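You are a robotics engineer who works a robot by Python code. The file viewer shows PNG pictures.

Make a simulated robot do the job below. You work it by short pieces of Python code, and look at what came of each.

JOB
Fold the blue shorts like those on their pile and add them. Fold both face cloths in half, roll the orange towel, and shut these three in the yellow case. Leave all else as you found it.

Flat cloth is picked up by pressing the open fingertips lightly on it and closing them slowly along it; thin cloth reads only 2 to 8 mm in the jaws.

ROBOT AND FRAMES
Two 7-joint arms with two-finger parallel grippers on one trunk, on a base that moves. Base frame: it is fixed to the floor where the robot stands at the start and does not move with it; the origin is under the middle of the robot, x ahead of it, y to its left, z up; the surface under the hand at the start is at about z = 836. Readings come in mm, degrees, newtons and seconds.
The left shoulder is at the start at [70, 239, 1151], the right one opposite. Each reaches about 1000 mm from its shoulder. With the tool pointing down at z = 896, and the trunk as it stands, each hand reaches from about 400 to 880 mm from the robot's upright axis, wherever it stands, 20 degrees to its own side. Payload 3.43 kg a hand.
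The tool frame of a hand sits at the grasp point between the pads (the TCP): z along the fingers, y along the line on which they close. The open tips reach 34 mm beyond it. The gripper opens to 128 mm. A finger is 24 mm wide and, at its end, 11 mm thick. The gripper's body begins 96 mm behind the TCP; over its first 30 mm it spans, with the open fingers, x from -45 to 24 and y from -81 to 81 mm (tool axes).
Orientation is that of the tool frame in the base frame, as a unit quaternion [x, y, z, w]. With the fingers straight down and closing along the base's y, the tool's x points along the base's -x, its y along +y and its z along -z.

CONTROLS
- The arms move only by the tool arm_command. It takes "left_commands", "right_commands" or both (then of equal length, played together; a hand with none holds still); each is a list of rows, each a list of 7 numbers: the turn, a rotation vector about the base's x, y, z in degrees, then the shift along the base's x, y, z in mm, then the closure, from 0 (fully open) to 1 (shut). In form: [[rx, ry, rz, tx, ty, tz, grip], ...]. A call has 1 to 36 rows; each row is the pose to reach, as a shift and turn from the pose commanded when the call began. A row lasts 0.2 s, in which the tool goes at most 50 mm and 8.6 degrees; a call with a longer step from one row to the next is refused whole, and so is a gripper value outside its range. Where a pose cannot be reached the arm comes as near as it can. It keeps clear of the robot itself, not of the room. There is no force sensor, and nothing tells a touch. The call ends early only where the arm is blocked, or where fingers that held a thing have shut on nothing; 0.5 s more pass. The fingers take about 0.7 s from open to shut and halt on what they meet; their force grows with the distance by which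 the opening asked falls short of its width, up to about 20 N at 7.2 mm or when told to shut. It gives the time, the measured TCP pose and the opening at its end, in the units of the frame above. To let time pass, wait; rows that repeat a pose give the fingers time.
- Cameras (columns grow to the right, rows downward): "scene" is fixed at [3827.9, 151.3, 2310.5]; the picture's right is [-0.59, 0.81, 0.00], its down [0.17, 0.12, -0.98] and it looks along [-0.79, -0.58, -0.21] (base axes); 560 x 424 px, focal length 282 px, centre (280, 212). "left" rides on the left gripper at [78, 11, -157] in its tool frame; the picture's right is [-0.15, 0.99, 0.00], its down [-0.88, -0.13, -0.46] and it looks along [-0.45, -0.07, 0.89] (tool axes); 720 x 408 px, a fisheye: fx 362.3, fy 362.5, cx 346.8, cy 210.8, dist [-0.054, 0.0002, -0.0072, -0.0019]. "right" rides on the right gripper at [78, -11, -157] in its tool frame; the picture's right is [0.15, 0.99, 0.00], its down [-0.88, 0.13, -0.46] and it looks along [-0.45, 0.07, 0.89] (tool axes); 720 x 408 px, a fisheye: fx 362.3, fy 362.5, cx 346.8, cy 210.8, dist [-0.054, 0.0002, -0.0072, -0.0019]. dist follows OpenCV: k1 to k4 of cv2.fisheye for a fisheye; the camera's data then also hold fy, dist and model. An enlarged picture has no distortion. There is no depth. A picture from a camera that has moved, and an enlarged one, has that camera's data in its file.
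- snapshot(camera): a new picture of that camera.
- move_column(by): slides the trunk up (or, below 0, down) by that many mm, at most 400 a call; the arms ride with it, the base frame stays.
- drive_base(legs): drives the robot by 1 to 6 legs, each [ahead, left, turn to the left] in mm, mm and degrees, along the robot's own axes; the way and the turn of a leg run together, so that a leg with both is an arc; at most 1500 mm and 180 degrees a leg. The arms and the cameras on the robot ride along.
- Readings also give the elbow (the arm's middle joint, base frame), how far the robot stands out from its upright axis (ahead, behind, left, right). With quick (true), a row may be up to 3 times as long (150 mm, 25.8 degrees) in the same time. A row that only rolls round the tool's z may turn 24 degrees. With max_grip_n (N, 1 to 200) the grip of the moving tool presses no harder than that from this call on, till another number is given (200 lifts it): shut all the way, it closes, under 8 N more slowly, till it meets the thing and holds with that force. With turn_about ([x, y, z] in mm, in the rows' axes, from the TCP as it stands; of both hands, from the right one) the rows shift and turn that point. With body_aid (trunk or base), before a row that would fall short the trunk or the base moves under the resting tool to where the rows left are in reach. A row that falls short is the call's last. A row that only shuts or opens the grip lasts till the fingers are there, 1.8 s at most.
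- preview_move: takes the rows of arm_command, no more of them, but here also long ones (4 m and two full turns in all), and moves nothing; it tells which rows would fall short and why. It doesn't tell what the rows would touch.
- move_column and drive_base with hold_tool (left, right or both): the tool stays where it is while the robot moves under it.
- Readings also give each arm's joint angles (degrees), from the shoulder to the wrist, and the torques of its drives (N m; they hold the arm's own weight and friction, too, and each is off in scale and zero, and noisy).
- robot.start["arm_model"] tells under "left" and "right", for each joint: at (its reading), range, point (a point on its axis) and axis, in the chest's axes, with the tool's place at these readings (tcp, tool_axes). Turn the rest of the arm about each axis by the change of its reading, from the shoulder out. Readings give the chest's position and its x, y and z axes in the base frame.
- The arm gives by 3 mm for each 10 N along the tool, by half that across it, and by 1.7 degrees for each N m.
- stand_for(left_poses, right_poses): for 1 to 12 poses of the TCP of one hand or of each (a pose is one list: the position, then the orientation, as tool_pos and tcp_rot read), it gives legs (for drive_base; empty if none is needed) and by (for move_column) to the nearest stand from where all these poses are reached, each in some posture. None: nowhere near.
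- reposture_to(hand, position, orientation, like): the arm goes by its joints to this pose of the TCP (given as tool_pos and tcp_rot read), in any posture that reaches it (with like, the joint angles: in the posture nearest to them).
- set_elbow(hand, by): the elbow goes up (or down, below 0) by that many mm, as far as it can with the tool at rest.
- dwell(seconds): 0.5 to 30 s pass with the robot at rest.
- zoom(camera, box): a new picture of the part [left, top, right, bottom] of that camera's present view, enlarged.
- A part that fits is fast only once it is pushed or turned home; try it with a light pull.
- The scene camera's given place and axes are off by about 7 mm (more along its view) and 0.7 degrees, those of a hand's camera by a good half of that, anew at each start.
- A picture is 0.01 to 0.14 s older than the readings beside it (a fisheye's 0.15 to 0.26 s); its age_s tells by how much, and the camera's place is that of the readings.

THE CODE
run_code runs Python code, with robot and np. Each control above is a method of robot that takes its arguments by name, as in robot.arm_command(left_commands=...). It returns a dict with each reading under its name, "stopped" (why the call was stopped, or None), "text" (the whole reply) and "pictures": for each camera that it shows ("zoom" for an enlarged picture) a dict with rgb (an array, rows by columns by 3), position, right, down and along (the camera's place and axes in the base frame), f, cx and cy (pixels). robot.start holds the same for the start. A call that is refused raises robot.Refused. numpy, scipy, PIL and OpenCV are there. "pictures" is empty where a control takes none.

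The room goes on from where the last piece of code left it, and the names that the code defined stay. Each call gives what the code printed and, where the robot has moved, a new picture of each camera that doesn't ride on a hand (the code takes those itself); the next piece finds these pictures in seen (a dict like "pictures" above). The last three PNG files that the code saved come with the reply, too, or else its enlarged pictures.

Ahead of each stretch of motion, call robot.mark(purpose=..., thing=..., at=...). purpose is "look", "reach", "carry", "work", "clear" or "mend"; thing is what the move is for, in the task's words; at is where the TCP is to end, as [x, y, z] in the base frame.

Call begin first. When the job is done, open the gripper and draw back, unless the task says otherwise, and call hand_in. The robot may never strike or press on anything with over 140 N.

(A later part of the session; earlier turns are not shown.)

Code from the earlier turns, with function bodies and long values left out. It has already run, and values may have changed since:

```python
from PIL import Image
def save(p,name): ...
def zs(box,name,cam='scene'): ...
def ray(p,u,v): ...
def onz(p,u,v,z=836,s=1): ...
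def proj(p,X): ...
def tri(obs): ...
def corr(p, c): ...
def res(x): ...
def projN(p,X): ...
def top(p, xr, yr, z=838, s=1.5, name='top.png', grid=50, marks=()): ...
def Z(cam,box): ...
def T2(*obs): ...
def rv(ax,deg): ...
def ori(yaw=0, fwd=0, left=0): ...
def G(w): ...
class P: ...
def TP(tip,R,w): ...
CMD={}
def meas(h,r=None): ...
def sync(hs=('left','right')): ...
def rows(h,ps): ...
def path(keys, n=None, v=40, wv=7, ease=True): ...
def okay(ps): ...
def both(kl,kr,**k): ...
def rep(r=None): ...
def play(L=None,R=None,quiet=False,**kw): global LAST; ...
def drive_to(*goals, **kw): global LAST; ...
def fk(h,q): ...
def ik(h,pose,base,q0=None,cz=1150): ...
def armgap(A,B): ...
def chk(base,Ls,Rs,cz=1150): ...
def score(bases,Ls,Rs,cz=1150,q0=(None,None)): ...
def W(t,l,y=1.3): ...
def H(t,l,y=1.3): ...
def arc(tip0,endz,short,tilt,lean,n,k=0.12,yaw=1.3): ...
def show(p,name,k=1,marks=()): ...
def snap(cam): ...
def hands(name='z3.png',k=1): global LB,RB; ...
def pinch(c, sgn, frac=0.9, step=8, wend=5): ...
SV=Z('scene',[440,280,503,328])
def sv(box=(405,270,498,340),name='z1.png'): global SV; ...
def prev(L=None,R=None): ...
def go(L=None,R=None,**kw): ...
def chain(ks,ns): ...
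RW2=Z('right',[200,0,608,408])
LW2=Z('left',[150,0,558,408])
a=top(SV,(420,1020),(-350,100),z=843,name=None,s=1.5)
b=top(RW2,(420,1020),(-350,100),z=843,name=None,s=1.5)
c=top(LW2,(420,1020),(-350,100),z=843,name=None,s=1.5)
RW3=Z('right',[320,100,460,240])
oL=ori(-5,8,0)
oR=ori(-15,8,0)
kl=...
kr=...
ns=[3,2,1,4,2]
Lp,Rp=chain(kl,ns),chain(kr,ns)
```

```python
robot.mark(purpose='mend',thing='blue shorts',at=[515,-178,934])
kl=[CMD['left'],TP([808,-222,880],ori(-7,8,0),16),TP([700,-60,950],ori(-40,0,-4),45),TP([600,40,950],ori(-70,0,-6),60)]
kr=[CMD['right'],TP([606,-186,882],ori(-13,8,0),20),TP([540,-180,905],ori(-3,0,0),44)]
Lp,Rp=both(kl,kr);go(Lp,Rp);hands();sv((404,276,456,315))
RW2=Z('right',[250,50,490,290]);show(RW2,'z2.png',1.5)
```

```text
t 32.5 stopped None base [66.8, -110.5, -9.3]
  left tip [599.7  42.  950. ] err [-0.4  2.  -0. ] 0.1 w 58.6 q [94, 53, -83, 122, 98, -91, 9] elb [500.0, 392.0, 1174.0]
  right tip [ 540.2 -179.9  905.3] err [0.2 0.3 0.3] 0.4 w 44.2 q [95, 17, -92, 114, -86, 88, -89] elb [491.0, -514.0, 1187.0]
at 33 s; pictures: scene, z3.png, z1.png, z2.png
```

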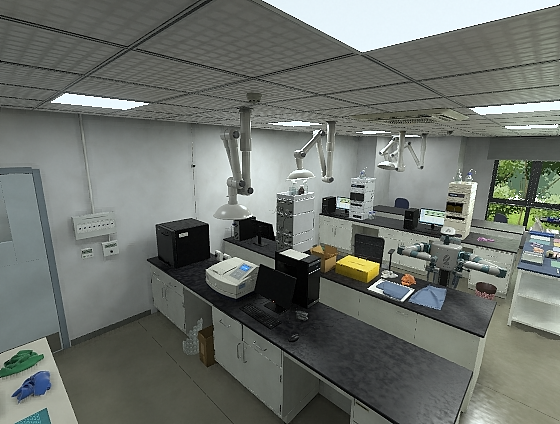

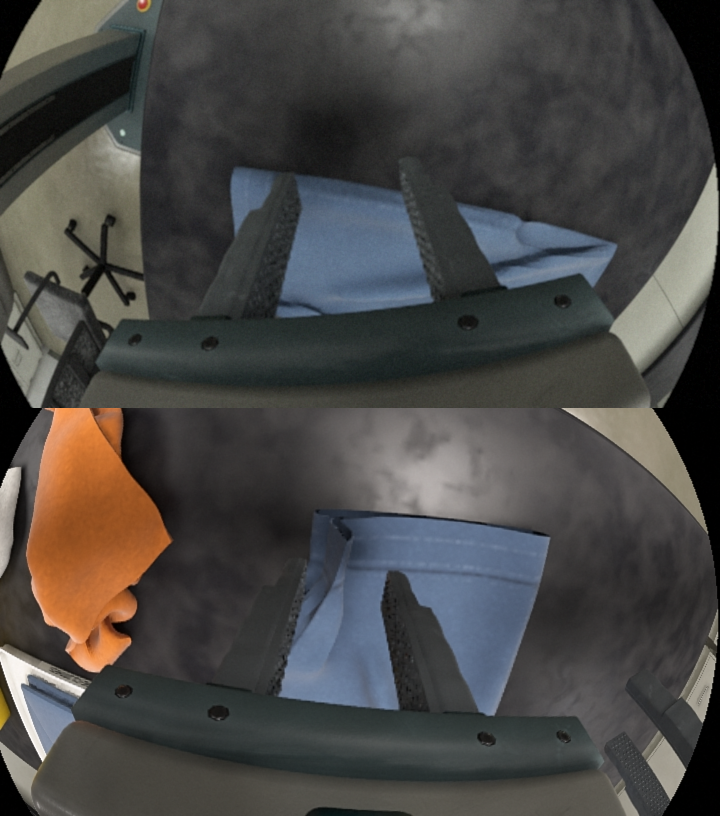

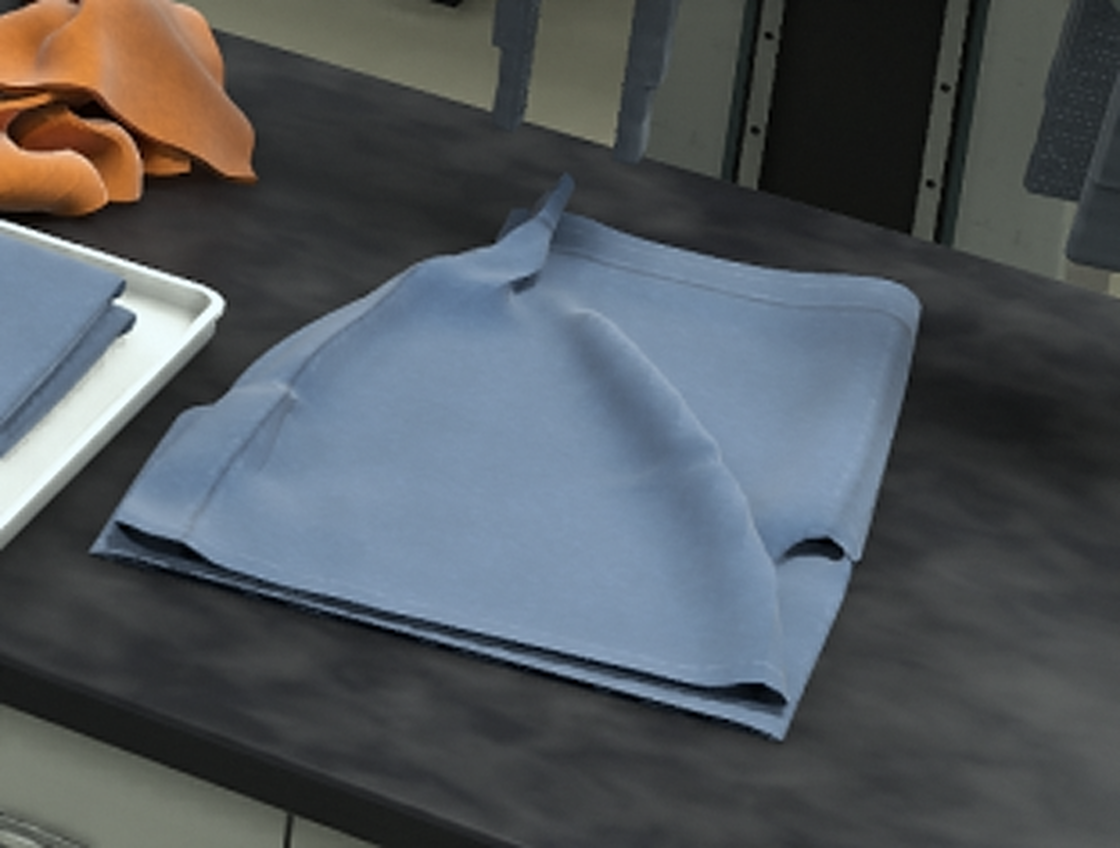

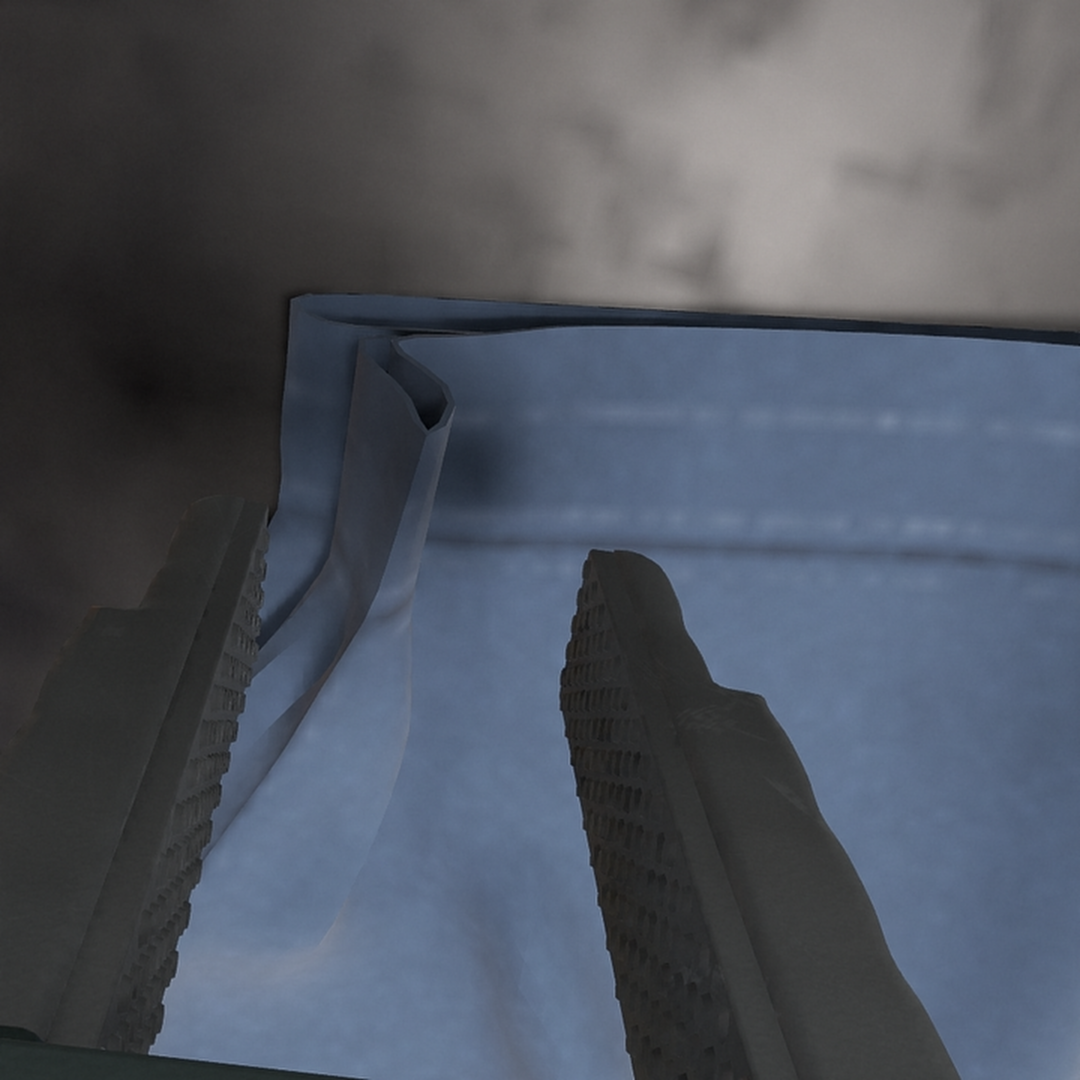

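```python
print('flap tip',tri([(RW2,435/1.5,428/1.5),(SV,567/2,174/2)]))
RW3=Z('right',[200,0,608,408])
a=top(SV,(420,1020),(-350,50),z=842,name=None,s=1.6);b=top(RW3,(420,720),(-300,50),z=842,name=None,s=3.2,grid=20)
Image.fromarray(np.hstack([a,b[:a.shape[0]]])).save('z3.png')
LW3=Z('left',[0,0,408,408]);show(LW3,'z2.png',1.5)
```

```text
flap tip (array([ 517.2, -179.6,  878.3]), [0.2, 0.2])
at 33 s; pictures: z3.png, z2.png
```

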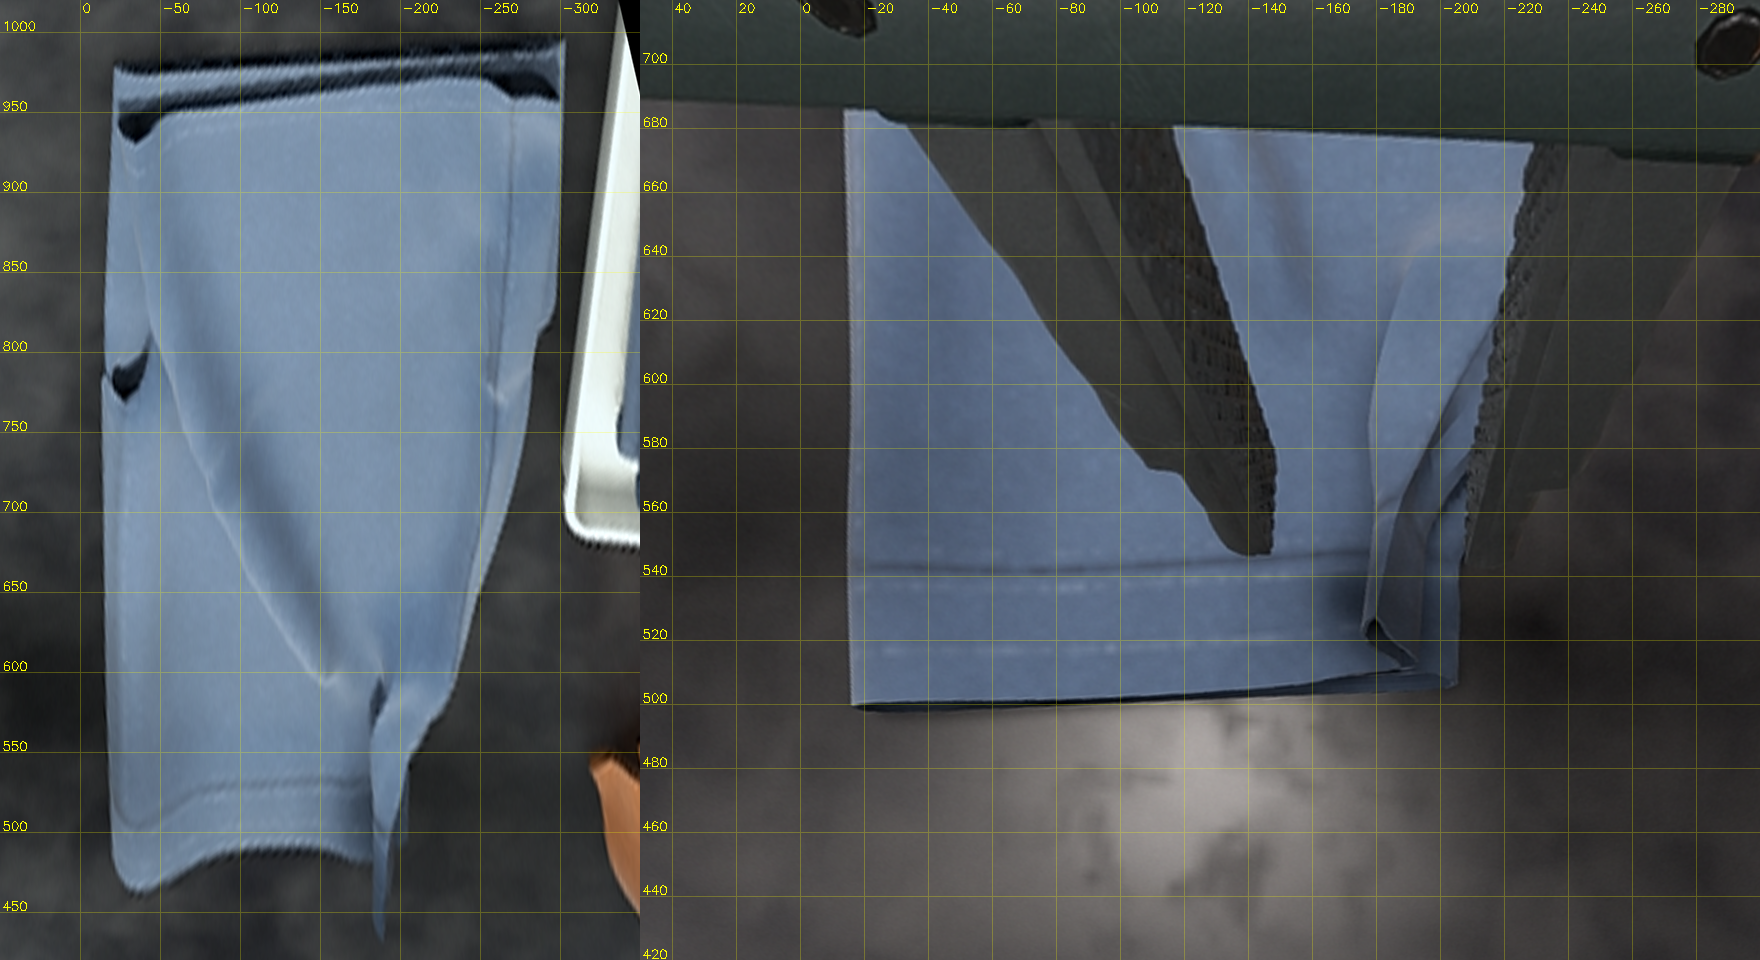

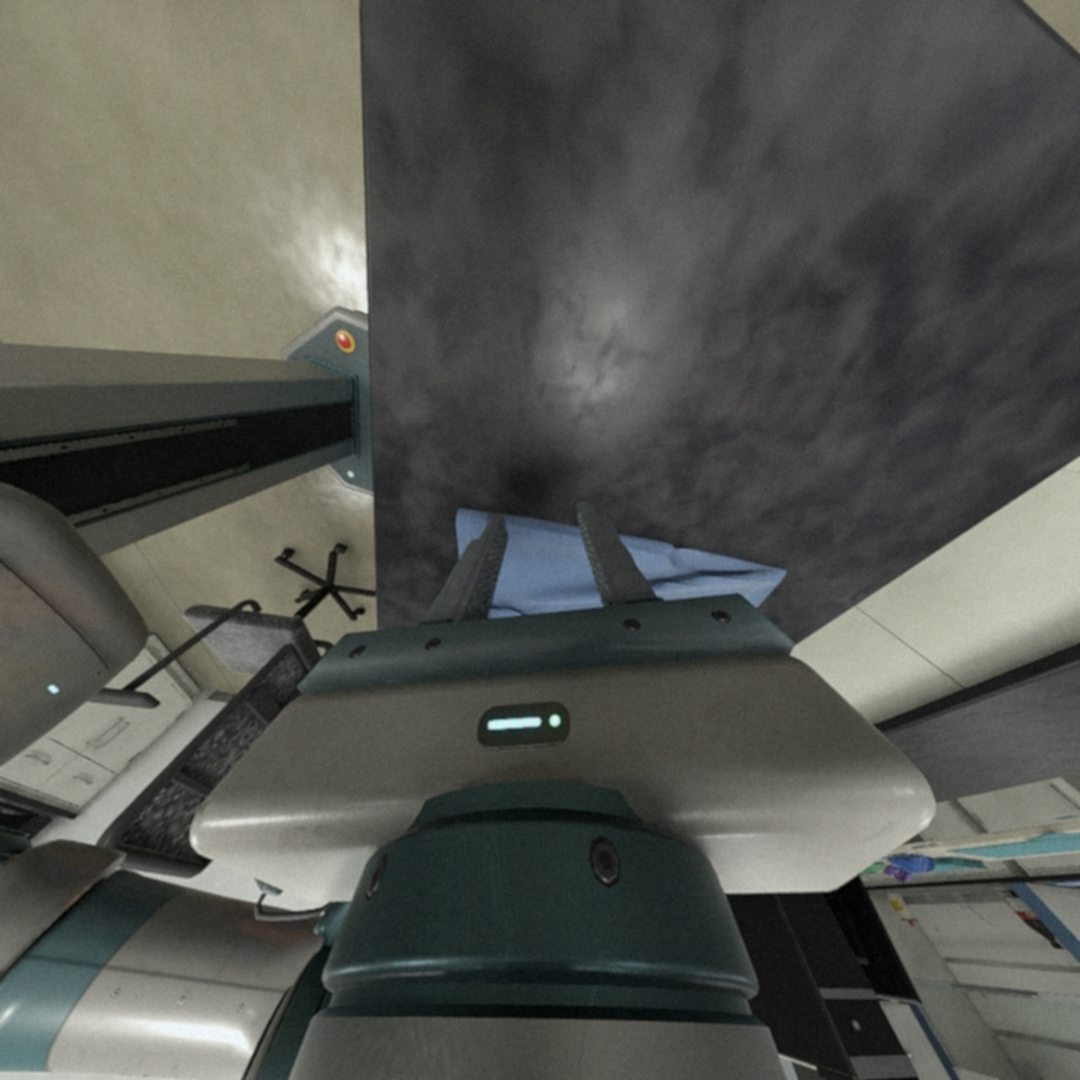

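```python
robot.mark(purpose='mend',thing='blue shorts',at=[548,-240,878])
oL=ori(-88,4,-8)
kl=[CMD['left'],TP([530,-30,885],oL,60),TP([526,-37,841],oL,60)]
kr=[CMD['right'],TP([546,-184,880],ori(-5),44),TP([548,-184,853],ori(-5),44)]
Lp,Rp=both(kl,kr,v=30)
Rp+=[Rp[-1].sh(w=0)]
go(Lp,Rp)
kr=[CMD['right'],TP([548,-196,885],ori(-5,0,12),0),TP([547,-212,872],ori(-5,0,32),0),TP([547,-214,853],ori(-5,0,48),0)]
go(None,path(kr,v=18));hands();sv((404,276,456,315))
```

```text
t 34.6 stopped None base [66.8, -110.5, -9.3]
  left tip [525.9 -35.3 841.8] err [-0.   1.8  0.8] 0.2 w 58.6 q [83, 44, -90, 136, 78, -83, 14] elb [536.0, 339.0, 1112.0]
  right tip [ 547.8 -184.8  853. ] err [-0.2 -0.7 -0. ] 0.3 w 3.2 q [91, 18, -95, 113, -92, 86, -88] elb [492.0, -517.0, 1153.0]
t 37.9 stopped None base [66.8, -110.5, -9.3]
  left tip [525.6 -35.7 841.2] err [-0.3  1.4  0.2] 0.2 w 58.6 q [83, 44, -90, 136, 78, -83, 14] elb [535.0, 340.0, 1111.0]
  right tip [ 546.9 -214.   852.5] err [ 0.   0.1 -0.5] 0.3 w 3.2 q [67, 46, -78, 116, -77, 52, -126] elb [341.0, -685.0, 1033.0]
at 38 s; pictures: scene, z3.png, z1.png
```

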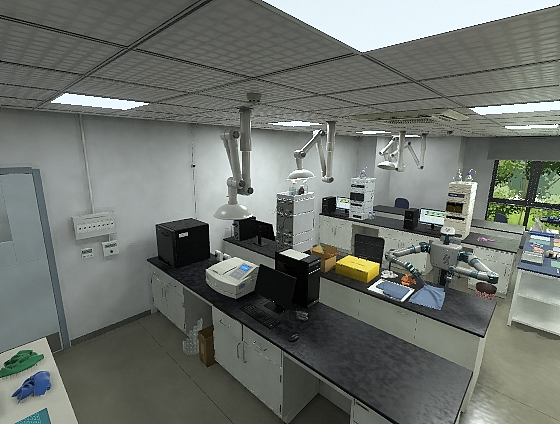

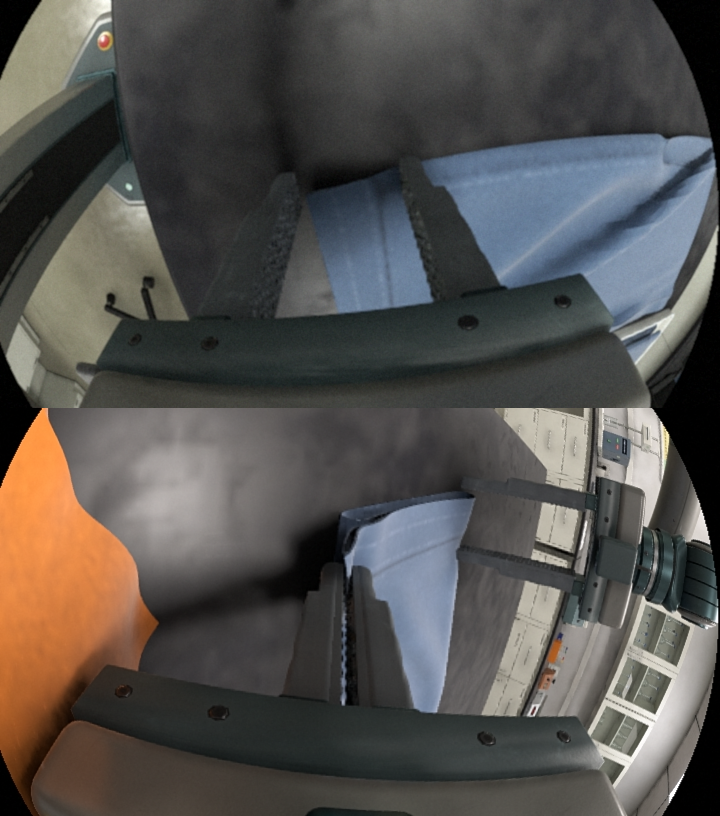

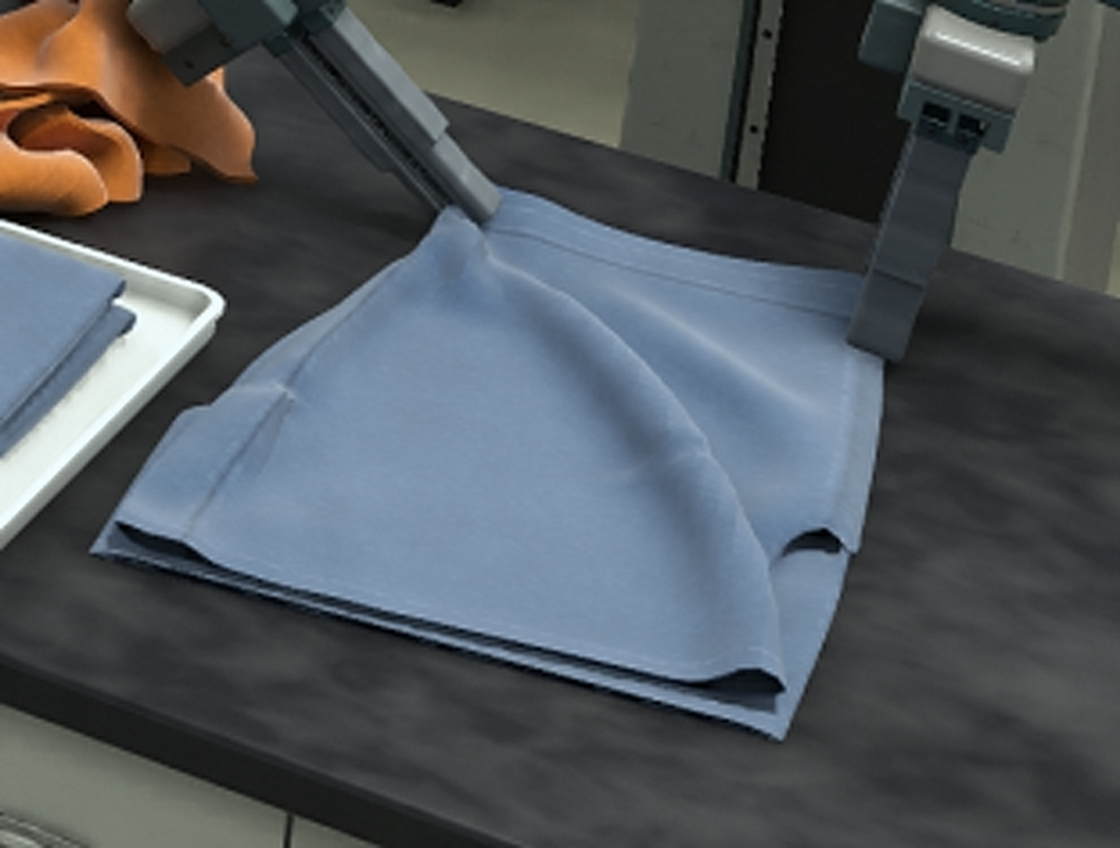

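```python
robot.mark(purpose='reach',thing='blue shorts',at=[528,-200,925])
oR=ori(-88,4,8)
kr=[CMD['right'],TP([547,-216,858],ori(-5,0,44),16),TP([545,-238,885],ori(-12,0,36),30),TP([530,-215,900],ori(-55,2,18),60),TP([528,-200,890],oR,60)]
Rp=path(kr)
go(None,Rp);hands();sv((404,276,456,315))
RW3=Z('right',[200,0,608,408]);LW3=Z('left',[150,0,558,408])
a=top(SV,(420,1020),(-350,50),z=842,name=None,s=1.6);b=top(RW3,(420,720),(-300,50),z=842,name=None,s=3.2,grid=20)
Image.fromarray(np.hstack([a,b[:a.shape[0]]])).save('z2.png')
```

```text
t 41.7 stopped None base [66.8, -110.5, -9.3]
  left tip [525.6 -35.5 841.2] err [-0.3  1.6  0.2] 0.2 w 58.6 q [84, 44, -91, 136, 78, -83, 14] elb [536.0, 339.0, 1115.0]
  right tip [ 527.6 -199.5  889.8] err [-0.2  0.6 -0.2] 0.4 w 60.2 q [92, 26, -91, 123, -92, 81, -3] elb [464.0, -572.0, 1165.0]
at 42 s; pictures: scene, z3.png, z1.png, z2.png
```

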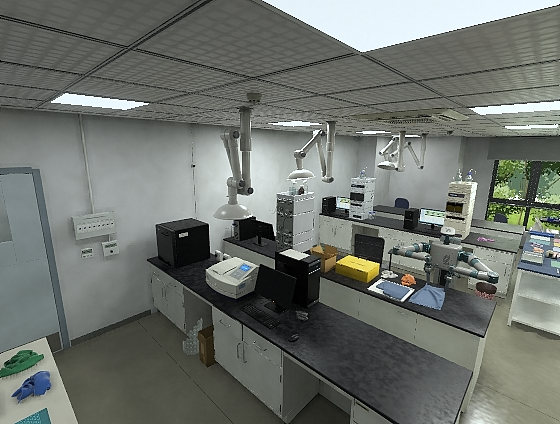

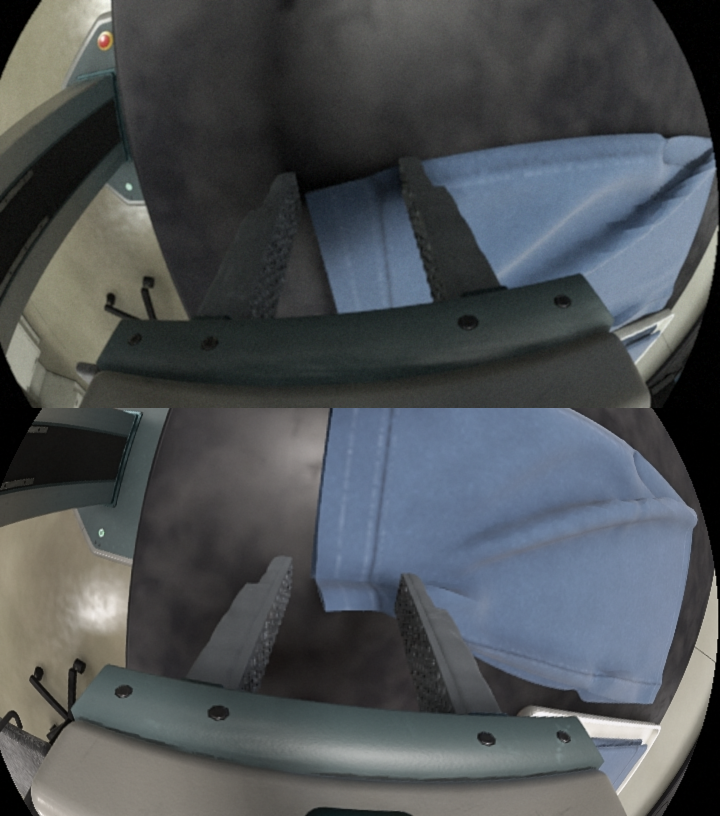

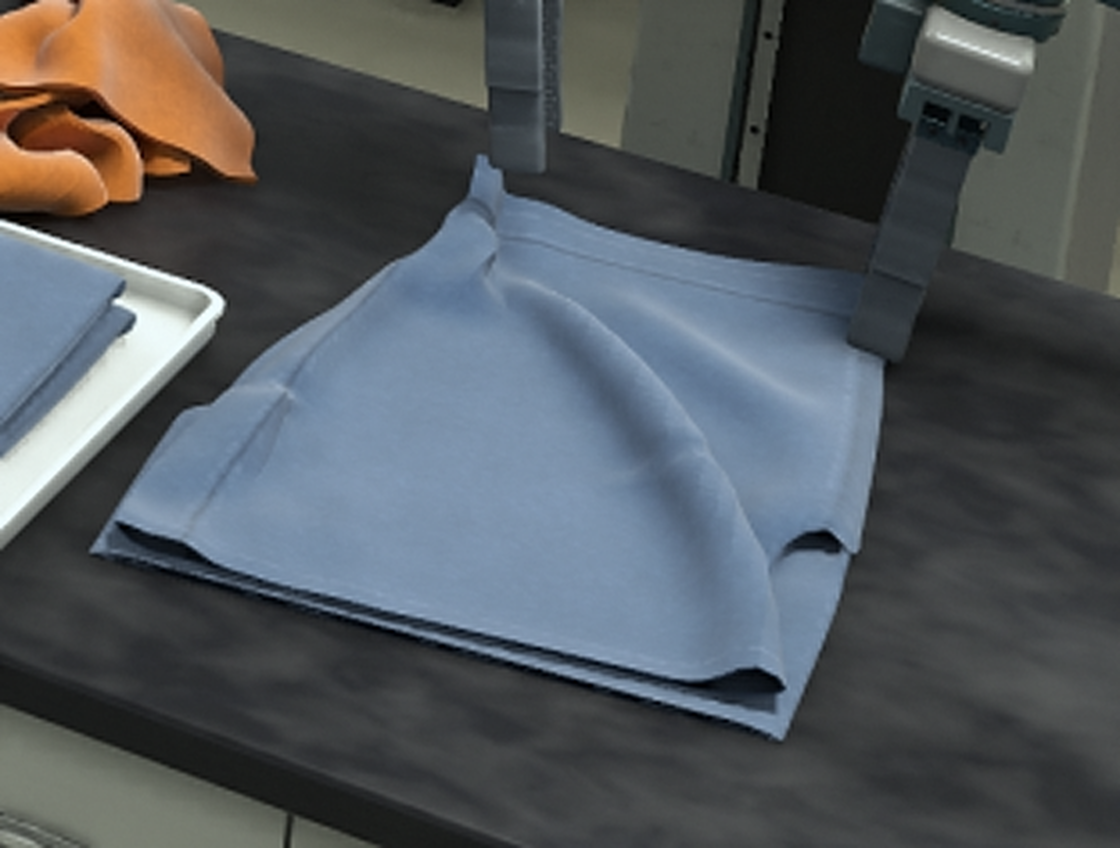

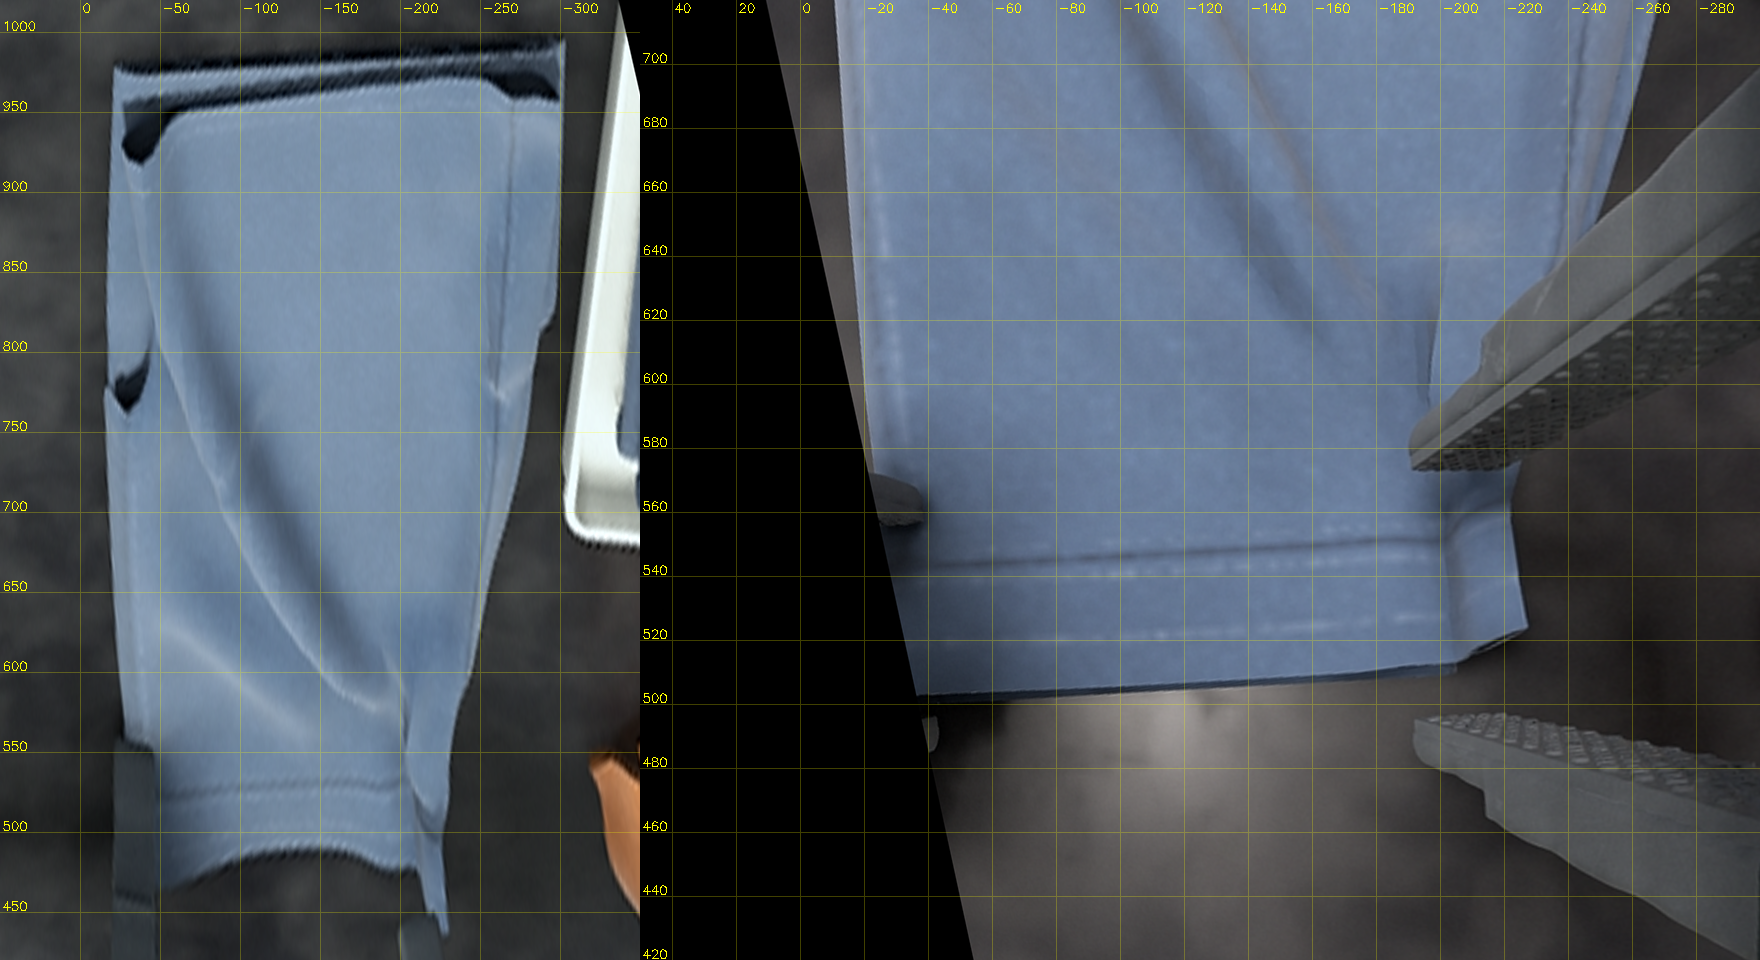

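```python
robot.mark(purpose='reach',thing='blue shorts',at=[534,-206,872])
oL=ori(-86.5,4,-7);oR=ori(-86.5,4,7)
kl=[CMD['left'],TP([526,-42,856],oL,60),TP([526,-55,852],oL,60),TP([526,-55,843],oL,60),TP([526,-55,838],oL,60)]
kr=[CMD['right'],TP([535,-192,858],oR,60),TP([536,-206,848],oR,60),TP([536,-206,843],oR,60),TP([536,-206,838],oR,60)]
ns=[2,2,1,1]
go(chain(kl,ns),chain(kr,ns))
print(CMD['left'].R.apply([0,1,0]))
play(pinch(CMD['left'],+1,0.8,wend=14),pinch(CMD['right'],+1,0.8,wend=14))
hands();sv((412,276,456,309))
```

```text
t 43.3 stopped None base [66.8, -110.5, -9.3]
  left tip [525.5 -53.6 840.9] err [-0.5  1.6  2.8] 0.3 w 58.6 q [83, 40, -91, 135, 77, -84, 17] elb [549.0, 316.0, 1115.0]
  right tip [ 535.6 -206.3  840.5] err [-0.4 -0.4  2.5] 0.3 w 60.2 q [88, 26, -95, 122, -99, 79, -6] elb [464.0, -572.0, 1137.1]
[1.   0.07 0.06]
t 45.2 stopped None base [66.8, -110.5, -9.3]
  left tip [543.3 -53.5 842. ] err [-1.   0.5  3.9] 0.5 w 7.7 q [84, 41, -91, 132, 78, -83, 14] elb [547.0, 319.0, 1117.0]
  right tip [ 553.1 -205.6  840.4] err [-1.2 -0.7  2.3] 0.4 w 11.2 q [88, 26, -95, 118, -98, 78, -9] elb [465.0, -570.0, 1136.0]
at 45 s; pictures: scene, z3.png, z1.png
```

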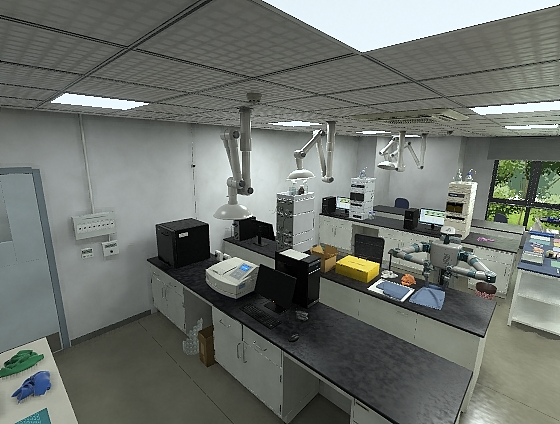

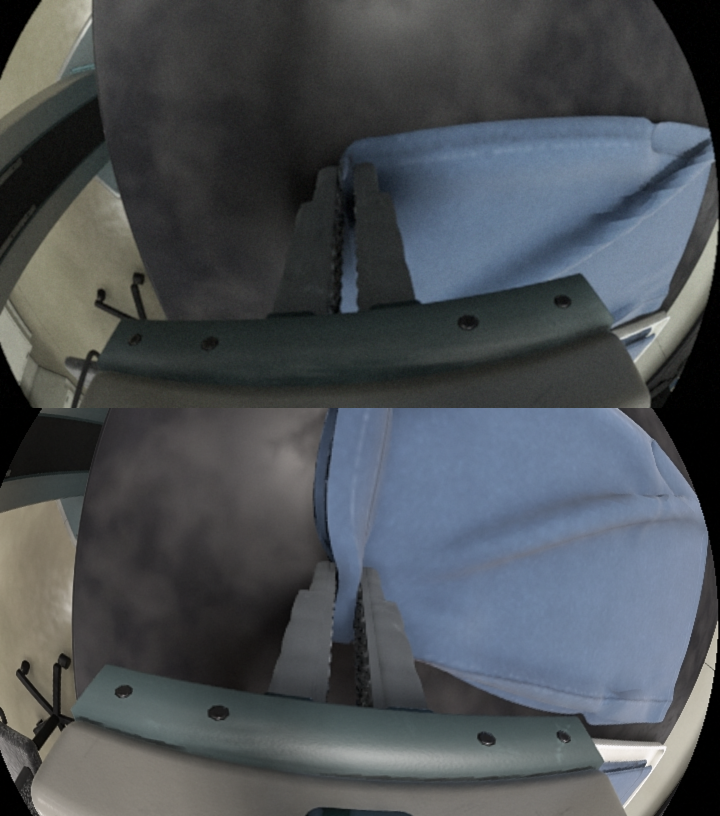

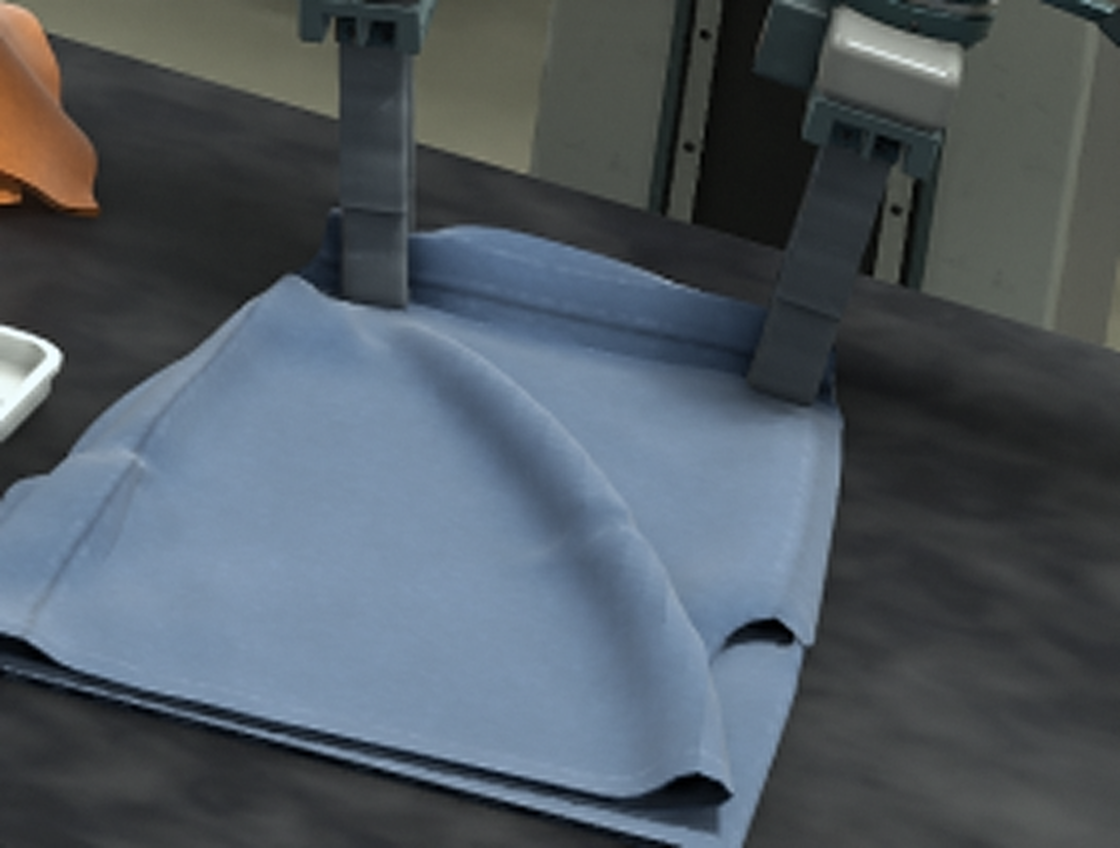

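```python
def F(o,ang):
    ex=rv([0,0,1],ang).apply([1,0,0]);ey=rv([0,0,1],ang).apply([0,1,0])
    return lambda s,l,z: np.array([o[0],o[1],0])+s*ex+l*ey+np.array([0,0,z])
F2=F((800,-5),-5)
kl=[CMD['left'],TP([546,-48,890],ori(-87,2,-7),0),TP([540,-25,980],ori(-91,-2,-7),0),TP(F2(-255,-26,1068),ori(-95,-4,-7),0)]
kr=[CMD['right'],TP([553,-200,890],ori(-87,2,7),0),TP([537,-177,980],ori(-91,-2,7),0),TP(F2(-255,-178,1068),ori(-95,-4,7),0)]
robot.mark(purpose='work',thing='blue shorts',at=kl[-1].p.tolist())
Lp,Rp=both(kl,kr,v=24)
go(Lp,Rp);hands();sv((405,262,475,315))
top(SV,(420,1020),(-350,100),z=841,name='z2.png',s=1.6);
```

```text
t 47.8 stopped None base [66.8, -110.5, -9.3]
  left tip [ 544.    -6.7 1068. ] err [ 0.4  2.  -0.1] 0.3 w 7.0 q [103, 45, -75, 121, 115, -98, -5] elb [523.0, 348.0, 1238.0]
  right tip [ 531.  -160.  1067.4] err [ 0.7  0.2 -0.6] 0.5 w 11.2 q [106, 18, -81, 107, -66, 92, -2] elb [473.0, -517.0, 1276.0]
at 48 s; pictures: scene, z3.png, z1.png, z2.png
```

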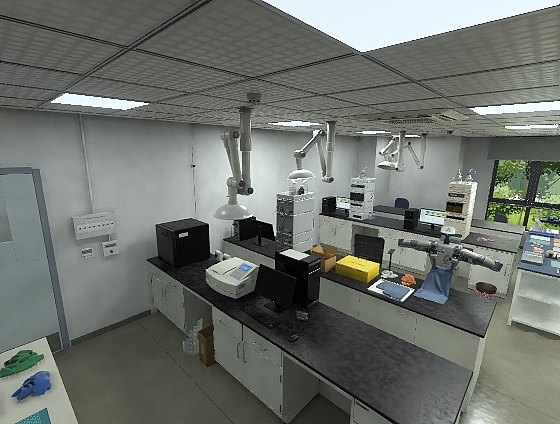

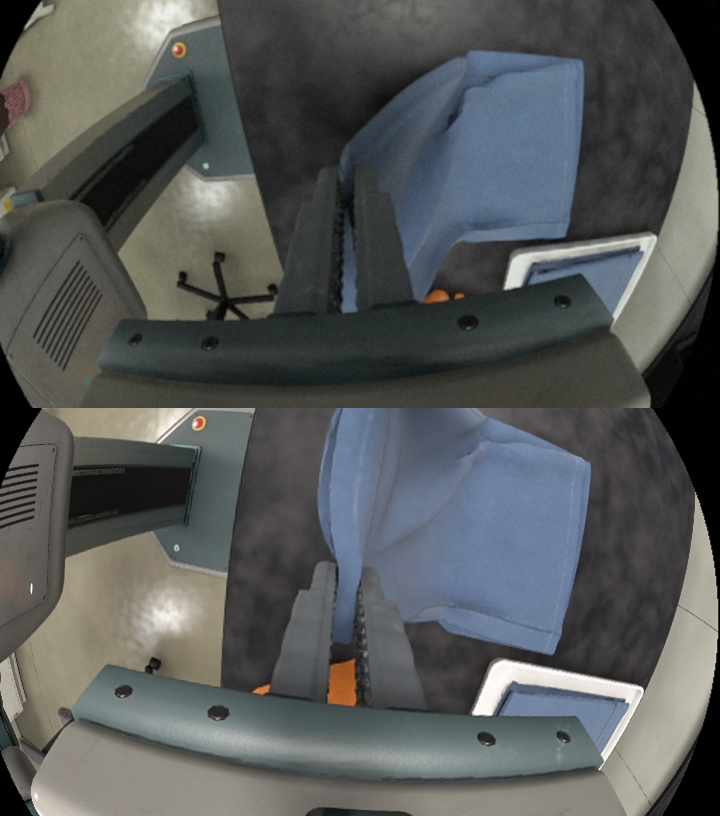

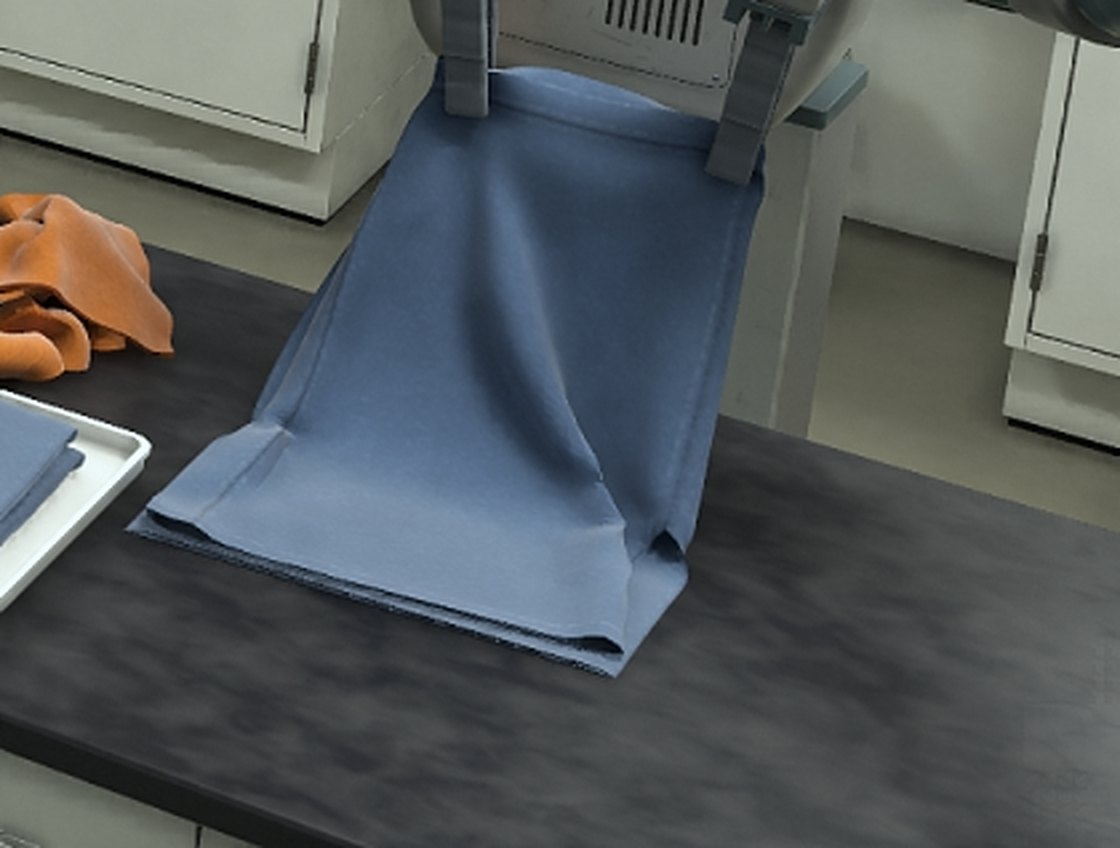

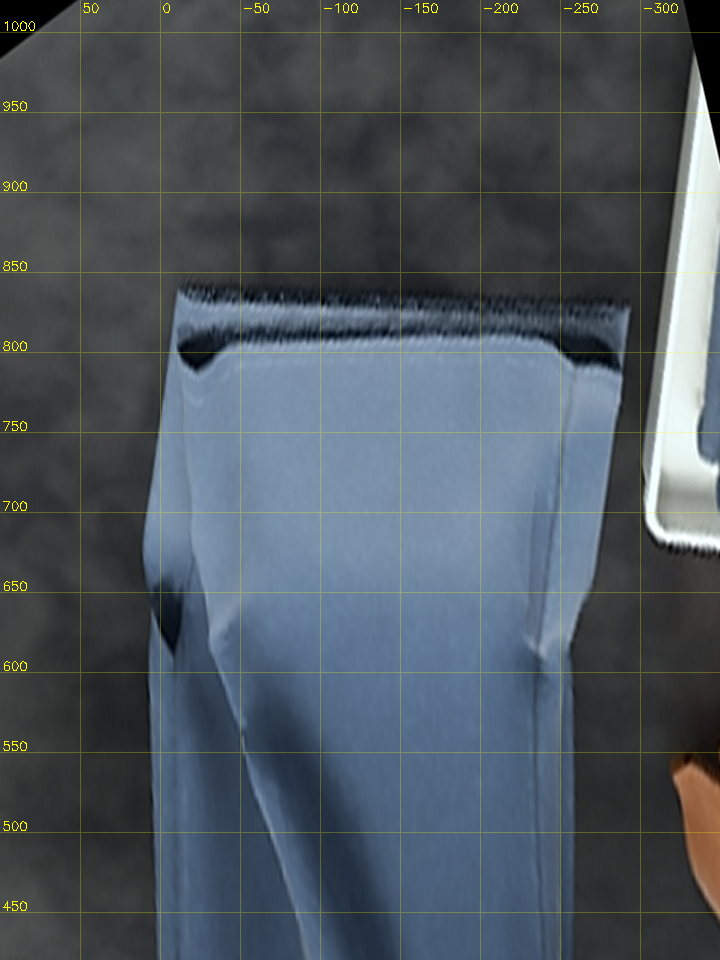

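```python
F3=F((830,12),-2.5)
way=[(-225,1046,-3),(-150,1018,0),(-70,970,2),(-12,910,2),(8,866,2)]
kl=[CMD['left']]+[TP(F3(s,-26,z),ori(-92.5,t,-7),0) for s,z,t in way]
kr=[CMD['right']]+[TP(F3(s,-179,z),ori(-92.5,t,7),0) for s,z,t in way]
robot.mark(purpose='work',thing='blue shorts',at=kl[-1].p.tolist())
Lp,Rp=both(kl,kr,v=28)
go(Lp,Rp);hands();sv((405,275,460,317))
top(SV,(520,1020),(-350,100),z=845,name='z2.png',s=1.6);
```

```text
t 52.4 stopped None base [66.8, -110.5, -9.3]
  left tip [836.2 -12.6 865.7] err [-0.6  2.  -0.3] 0.5 w 7.4 q [86, 32, -85, 72, 89, -84, -43] elb [576.0, 254.0, 1131.0]
  right tip [ 830.3 -167.5  866.1] err [ 0.1 -0.3  0.1] 0.3 w 11.2 q [89, -2, -91, 42, -86, 83, -52] elb [523.0, -371.0, 1146.0]
at 52 s; pictures: scene, z3.png, z1.png, z2.png
```

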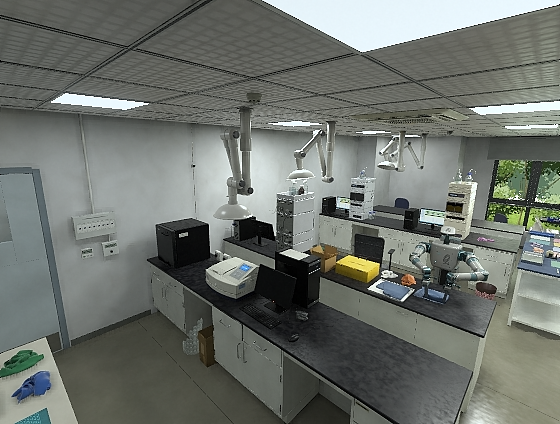

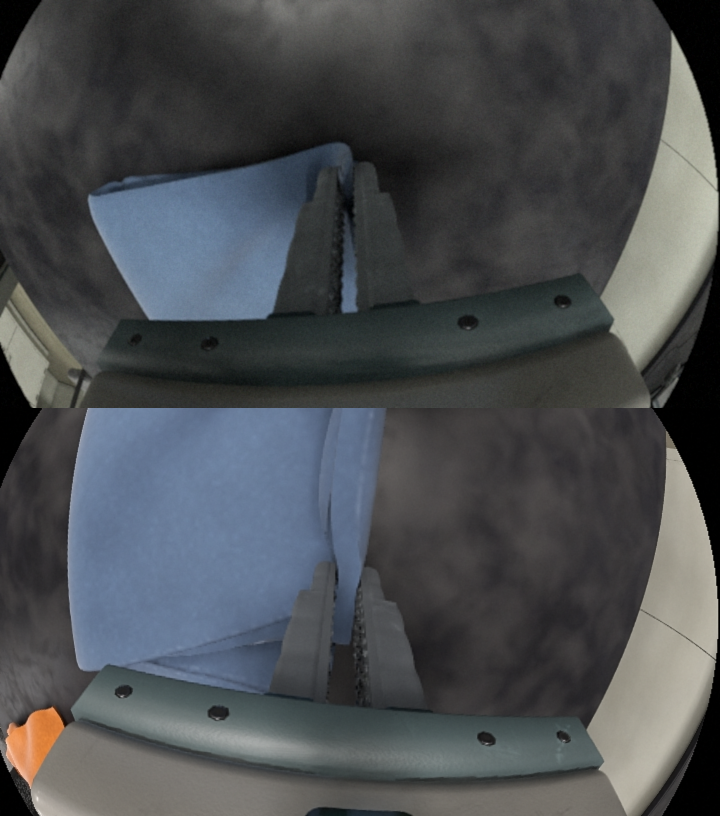

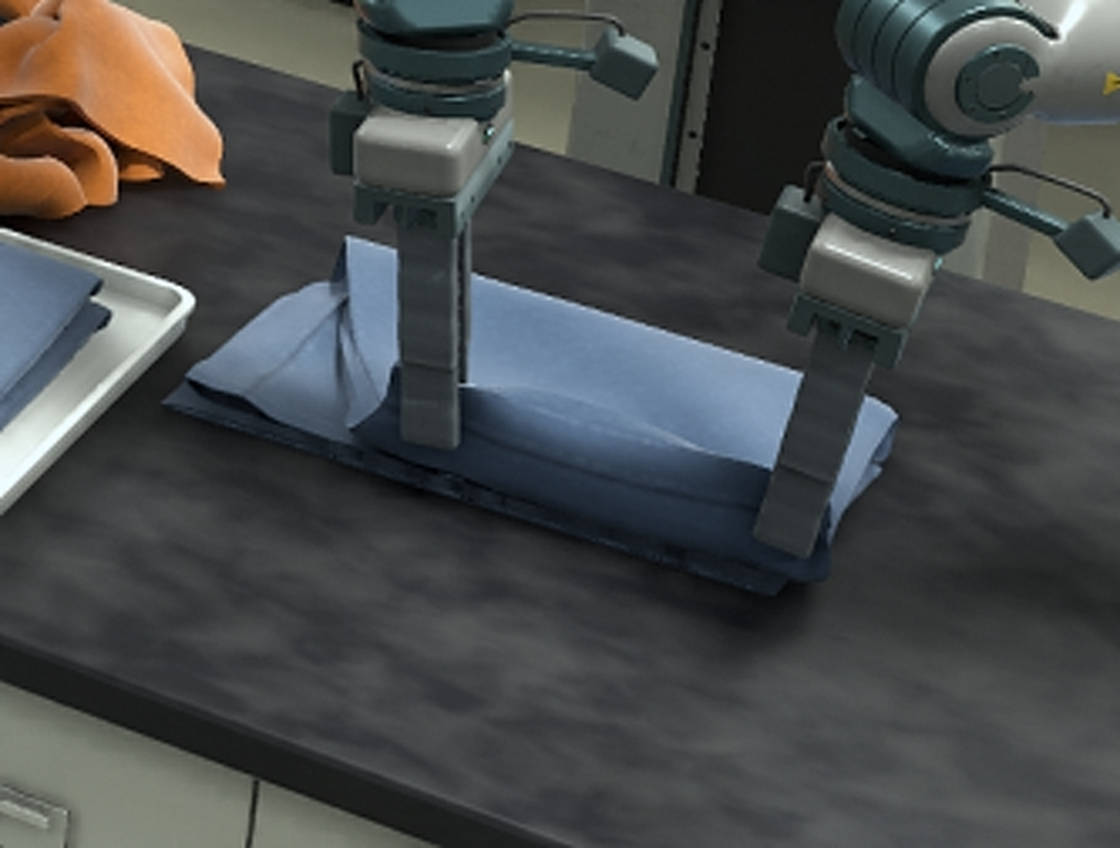

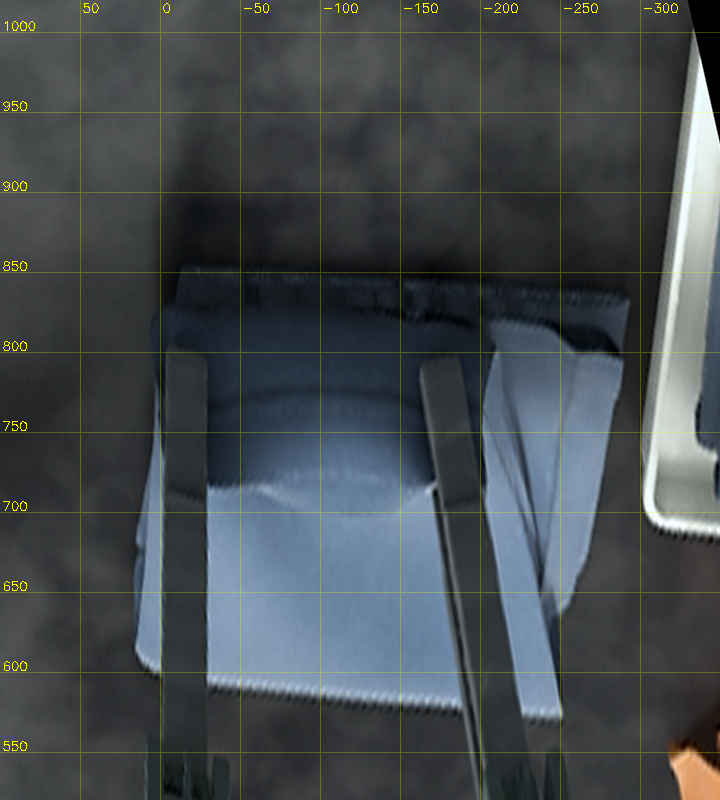

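```python
way=[(12,860,4,0),(14,860,8,30),(45,858,16,30),(82,856,24,30),(92,885,26,34),(40,950,16,50)]
kl=[CMD['left']]+[TP(F3(s,-28,z),ori(-92.5,t,-7),w) for s,z,t,w in way]
kr=[CMD['right']]+[TP(F3(s,-179,z),ori(-92.5,t,7),w) for s,z,t,w in way]
robot.mark(purpose='clear',thing='blue shorts',at=kl[-1].p.tolist())
ns=[1,1,2,2,1,3]
go(chain(kl,ns),chain(kr,ns));hands();sv((405,275,460,317))
top(SV,(520,1020),(-350,100),z=848,name='z2.png',s=1.6);
```

```text
t 55.2 stopped None base [66.8, -110.5, -9.3]
  left tip [869.  -15.9 949.9] err [ 0.3  1.9 -0.1] 0.2 w 50.6 q [92, 34, -84, 80, 81, -82, -36] elb [570.0, 271.0, 1170.0]
  right tip [ 861.9 -168.9  950.2] err [-0.2 -0.3  0.3] 0.2 w 50.6 q [95, 3, -91, 56, -92, 76, -42] elb [518.0, -412.0, 1194.0]
at 55 s; pictures: scene, z3.png, z1.png, z2.png
```

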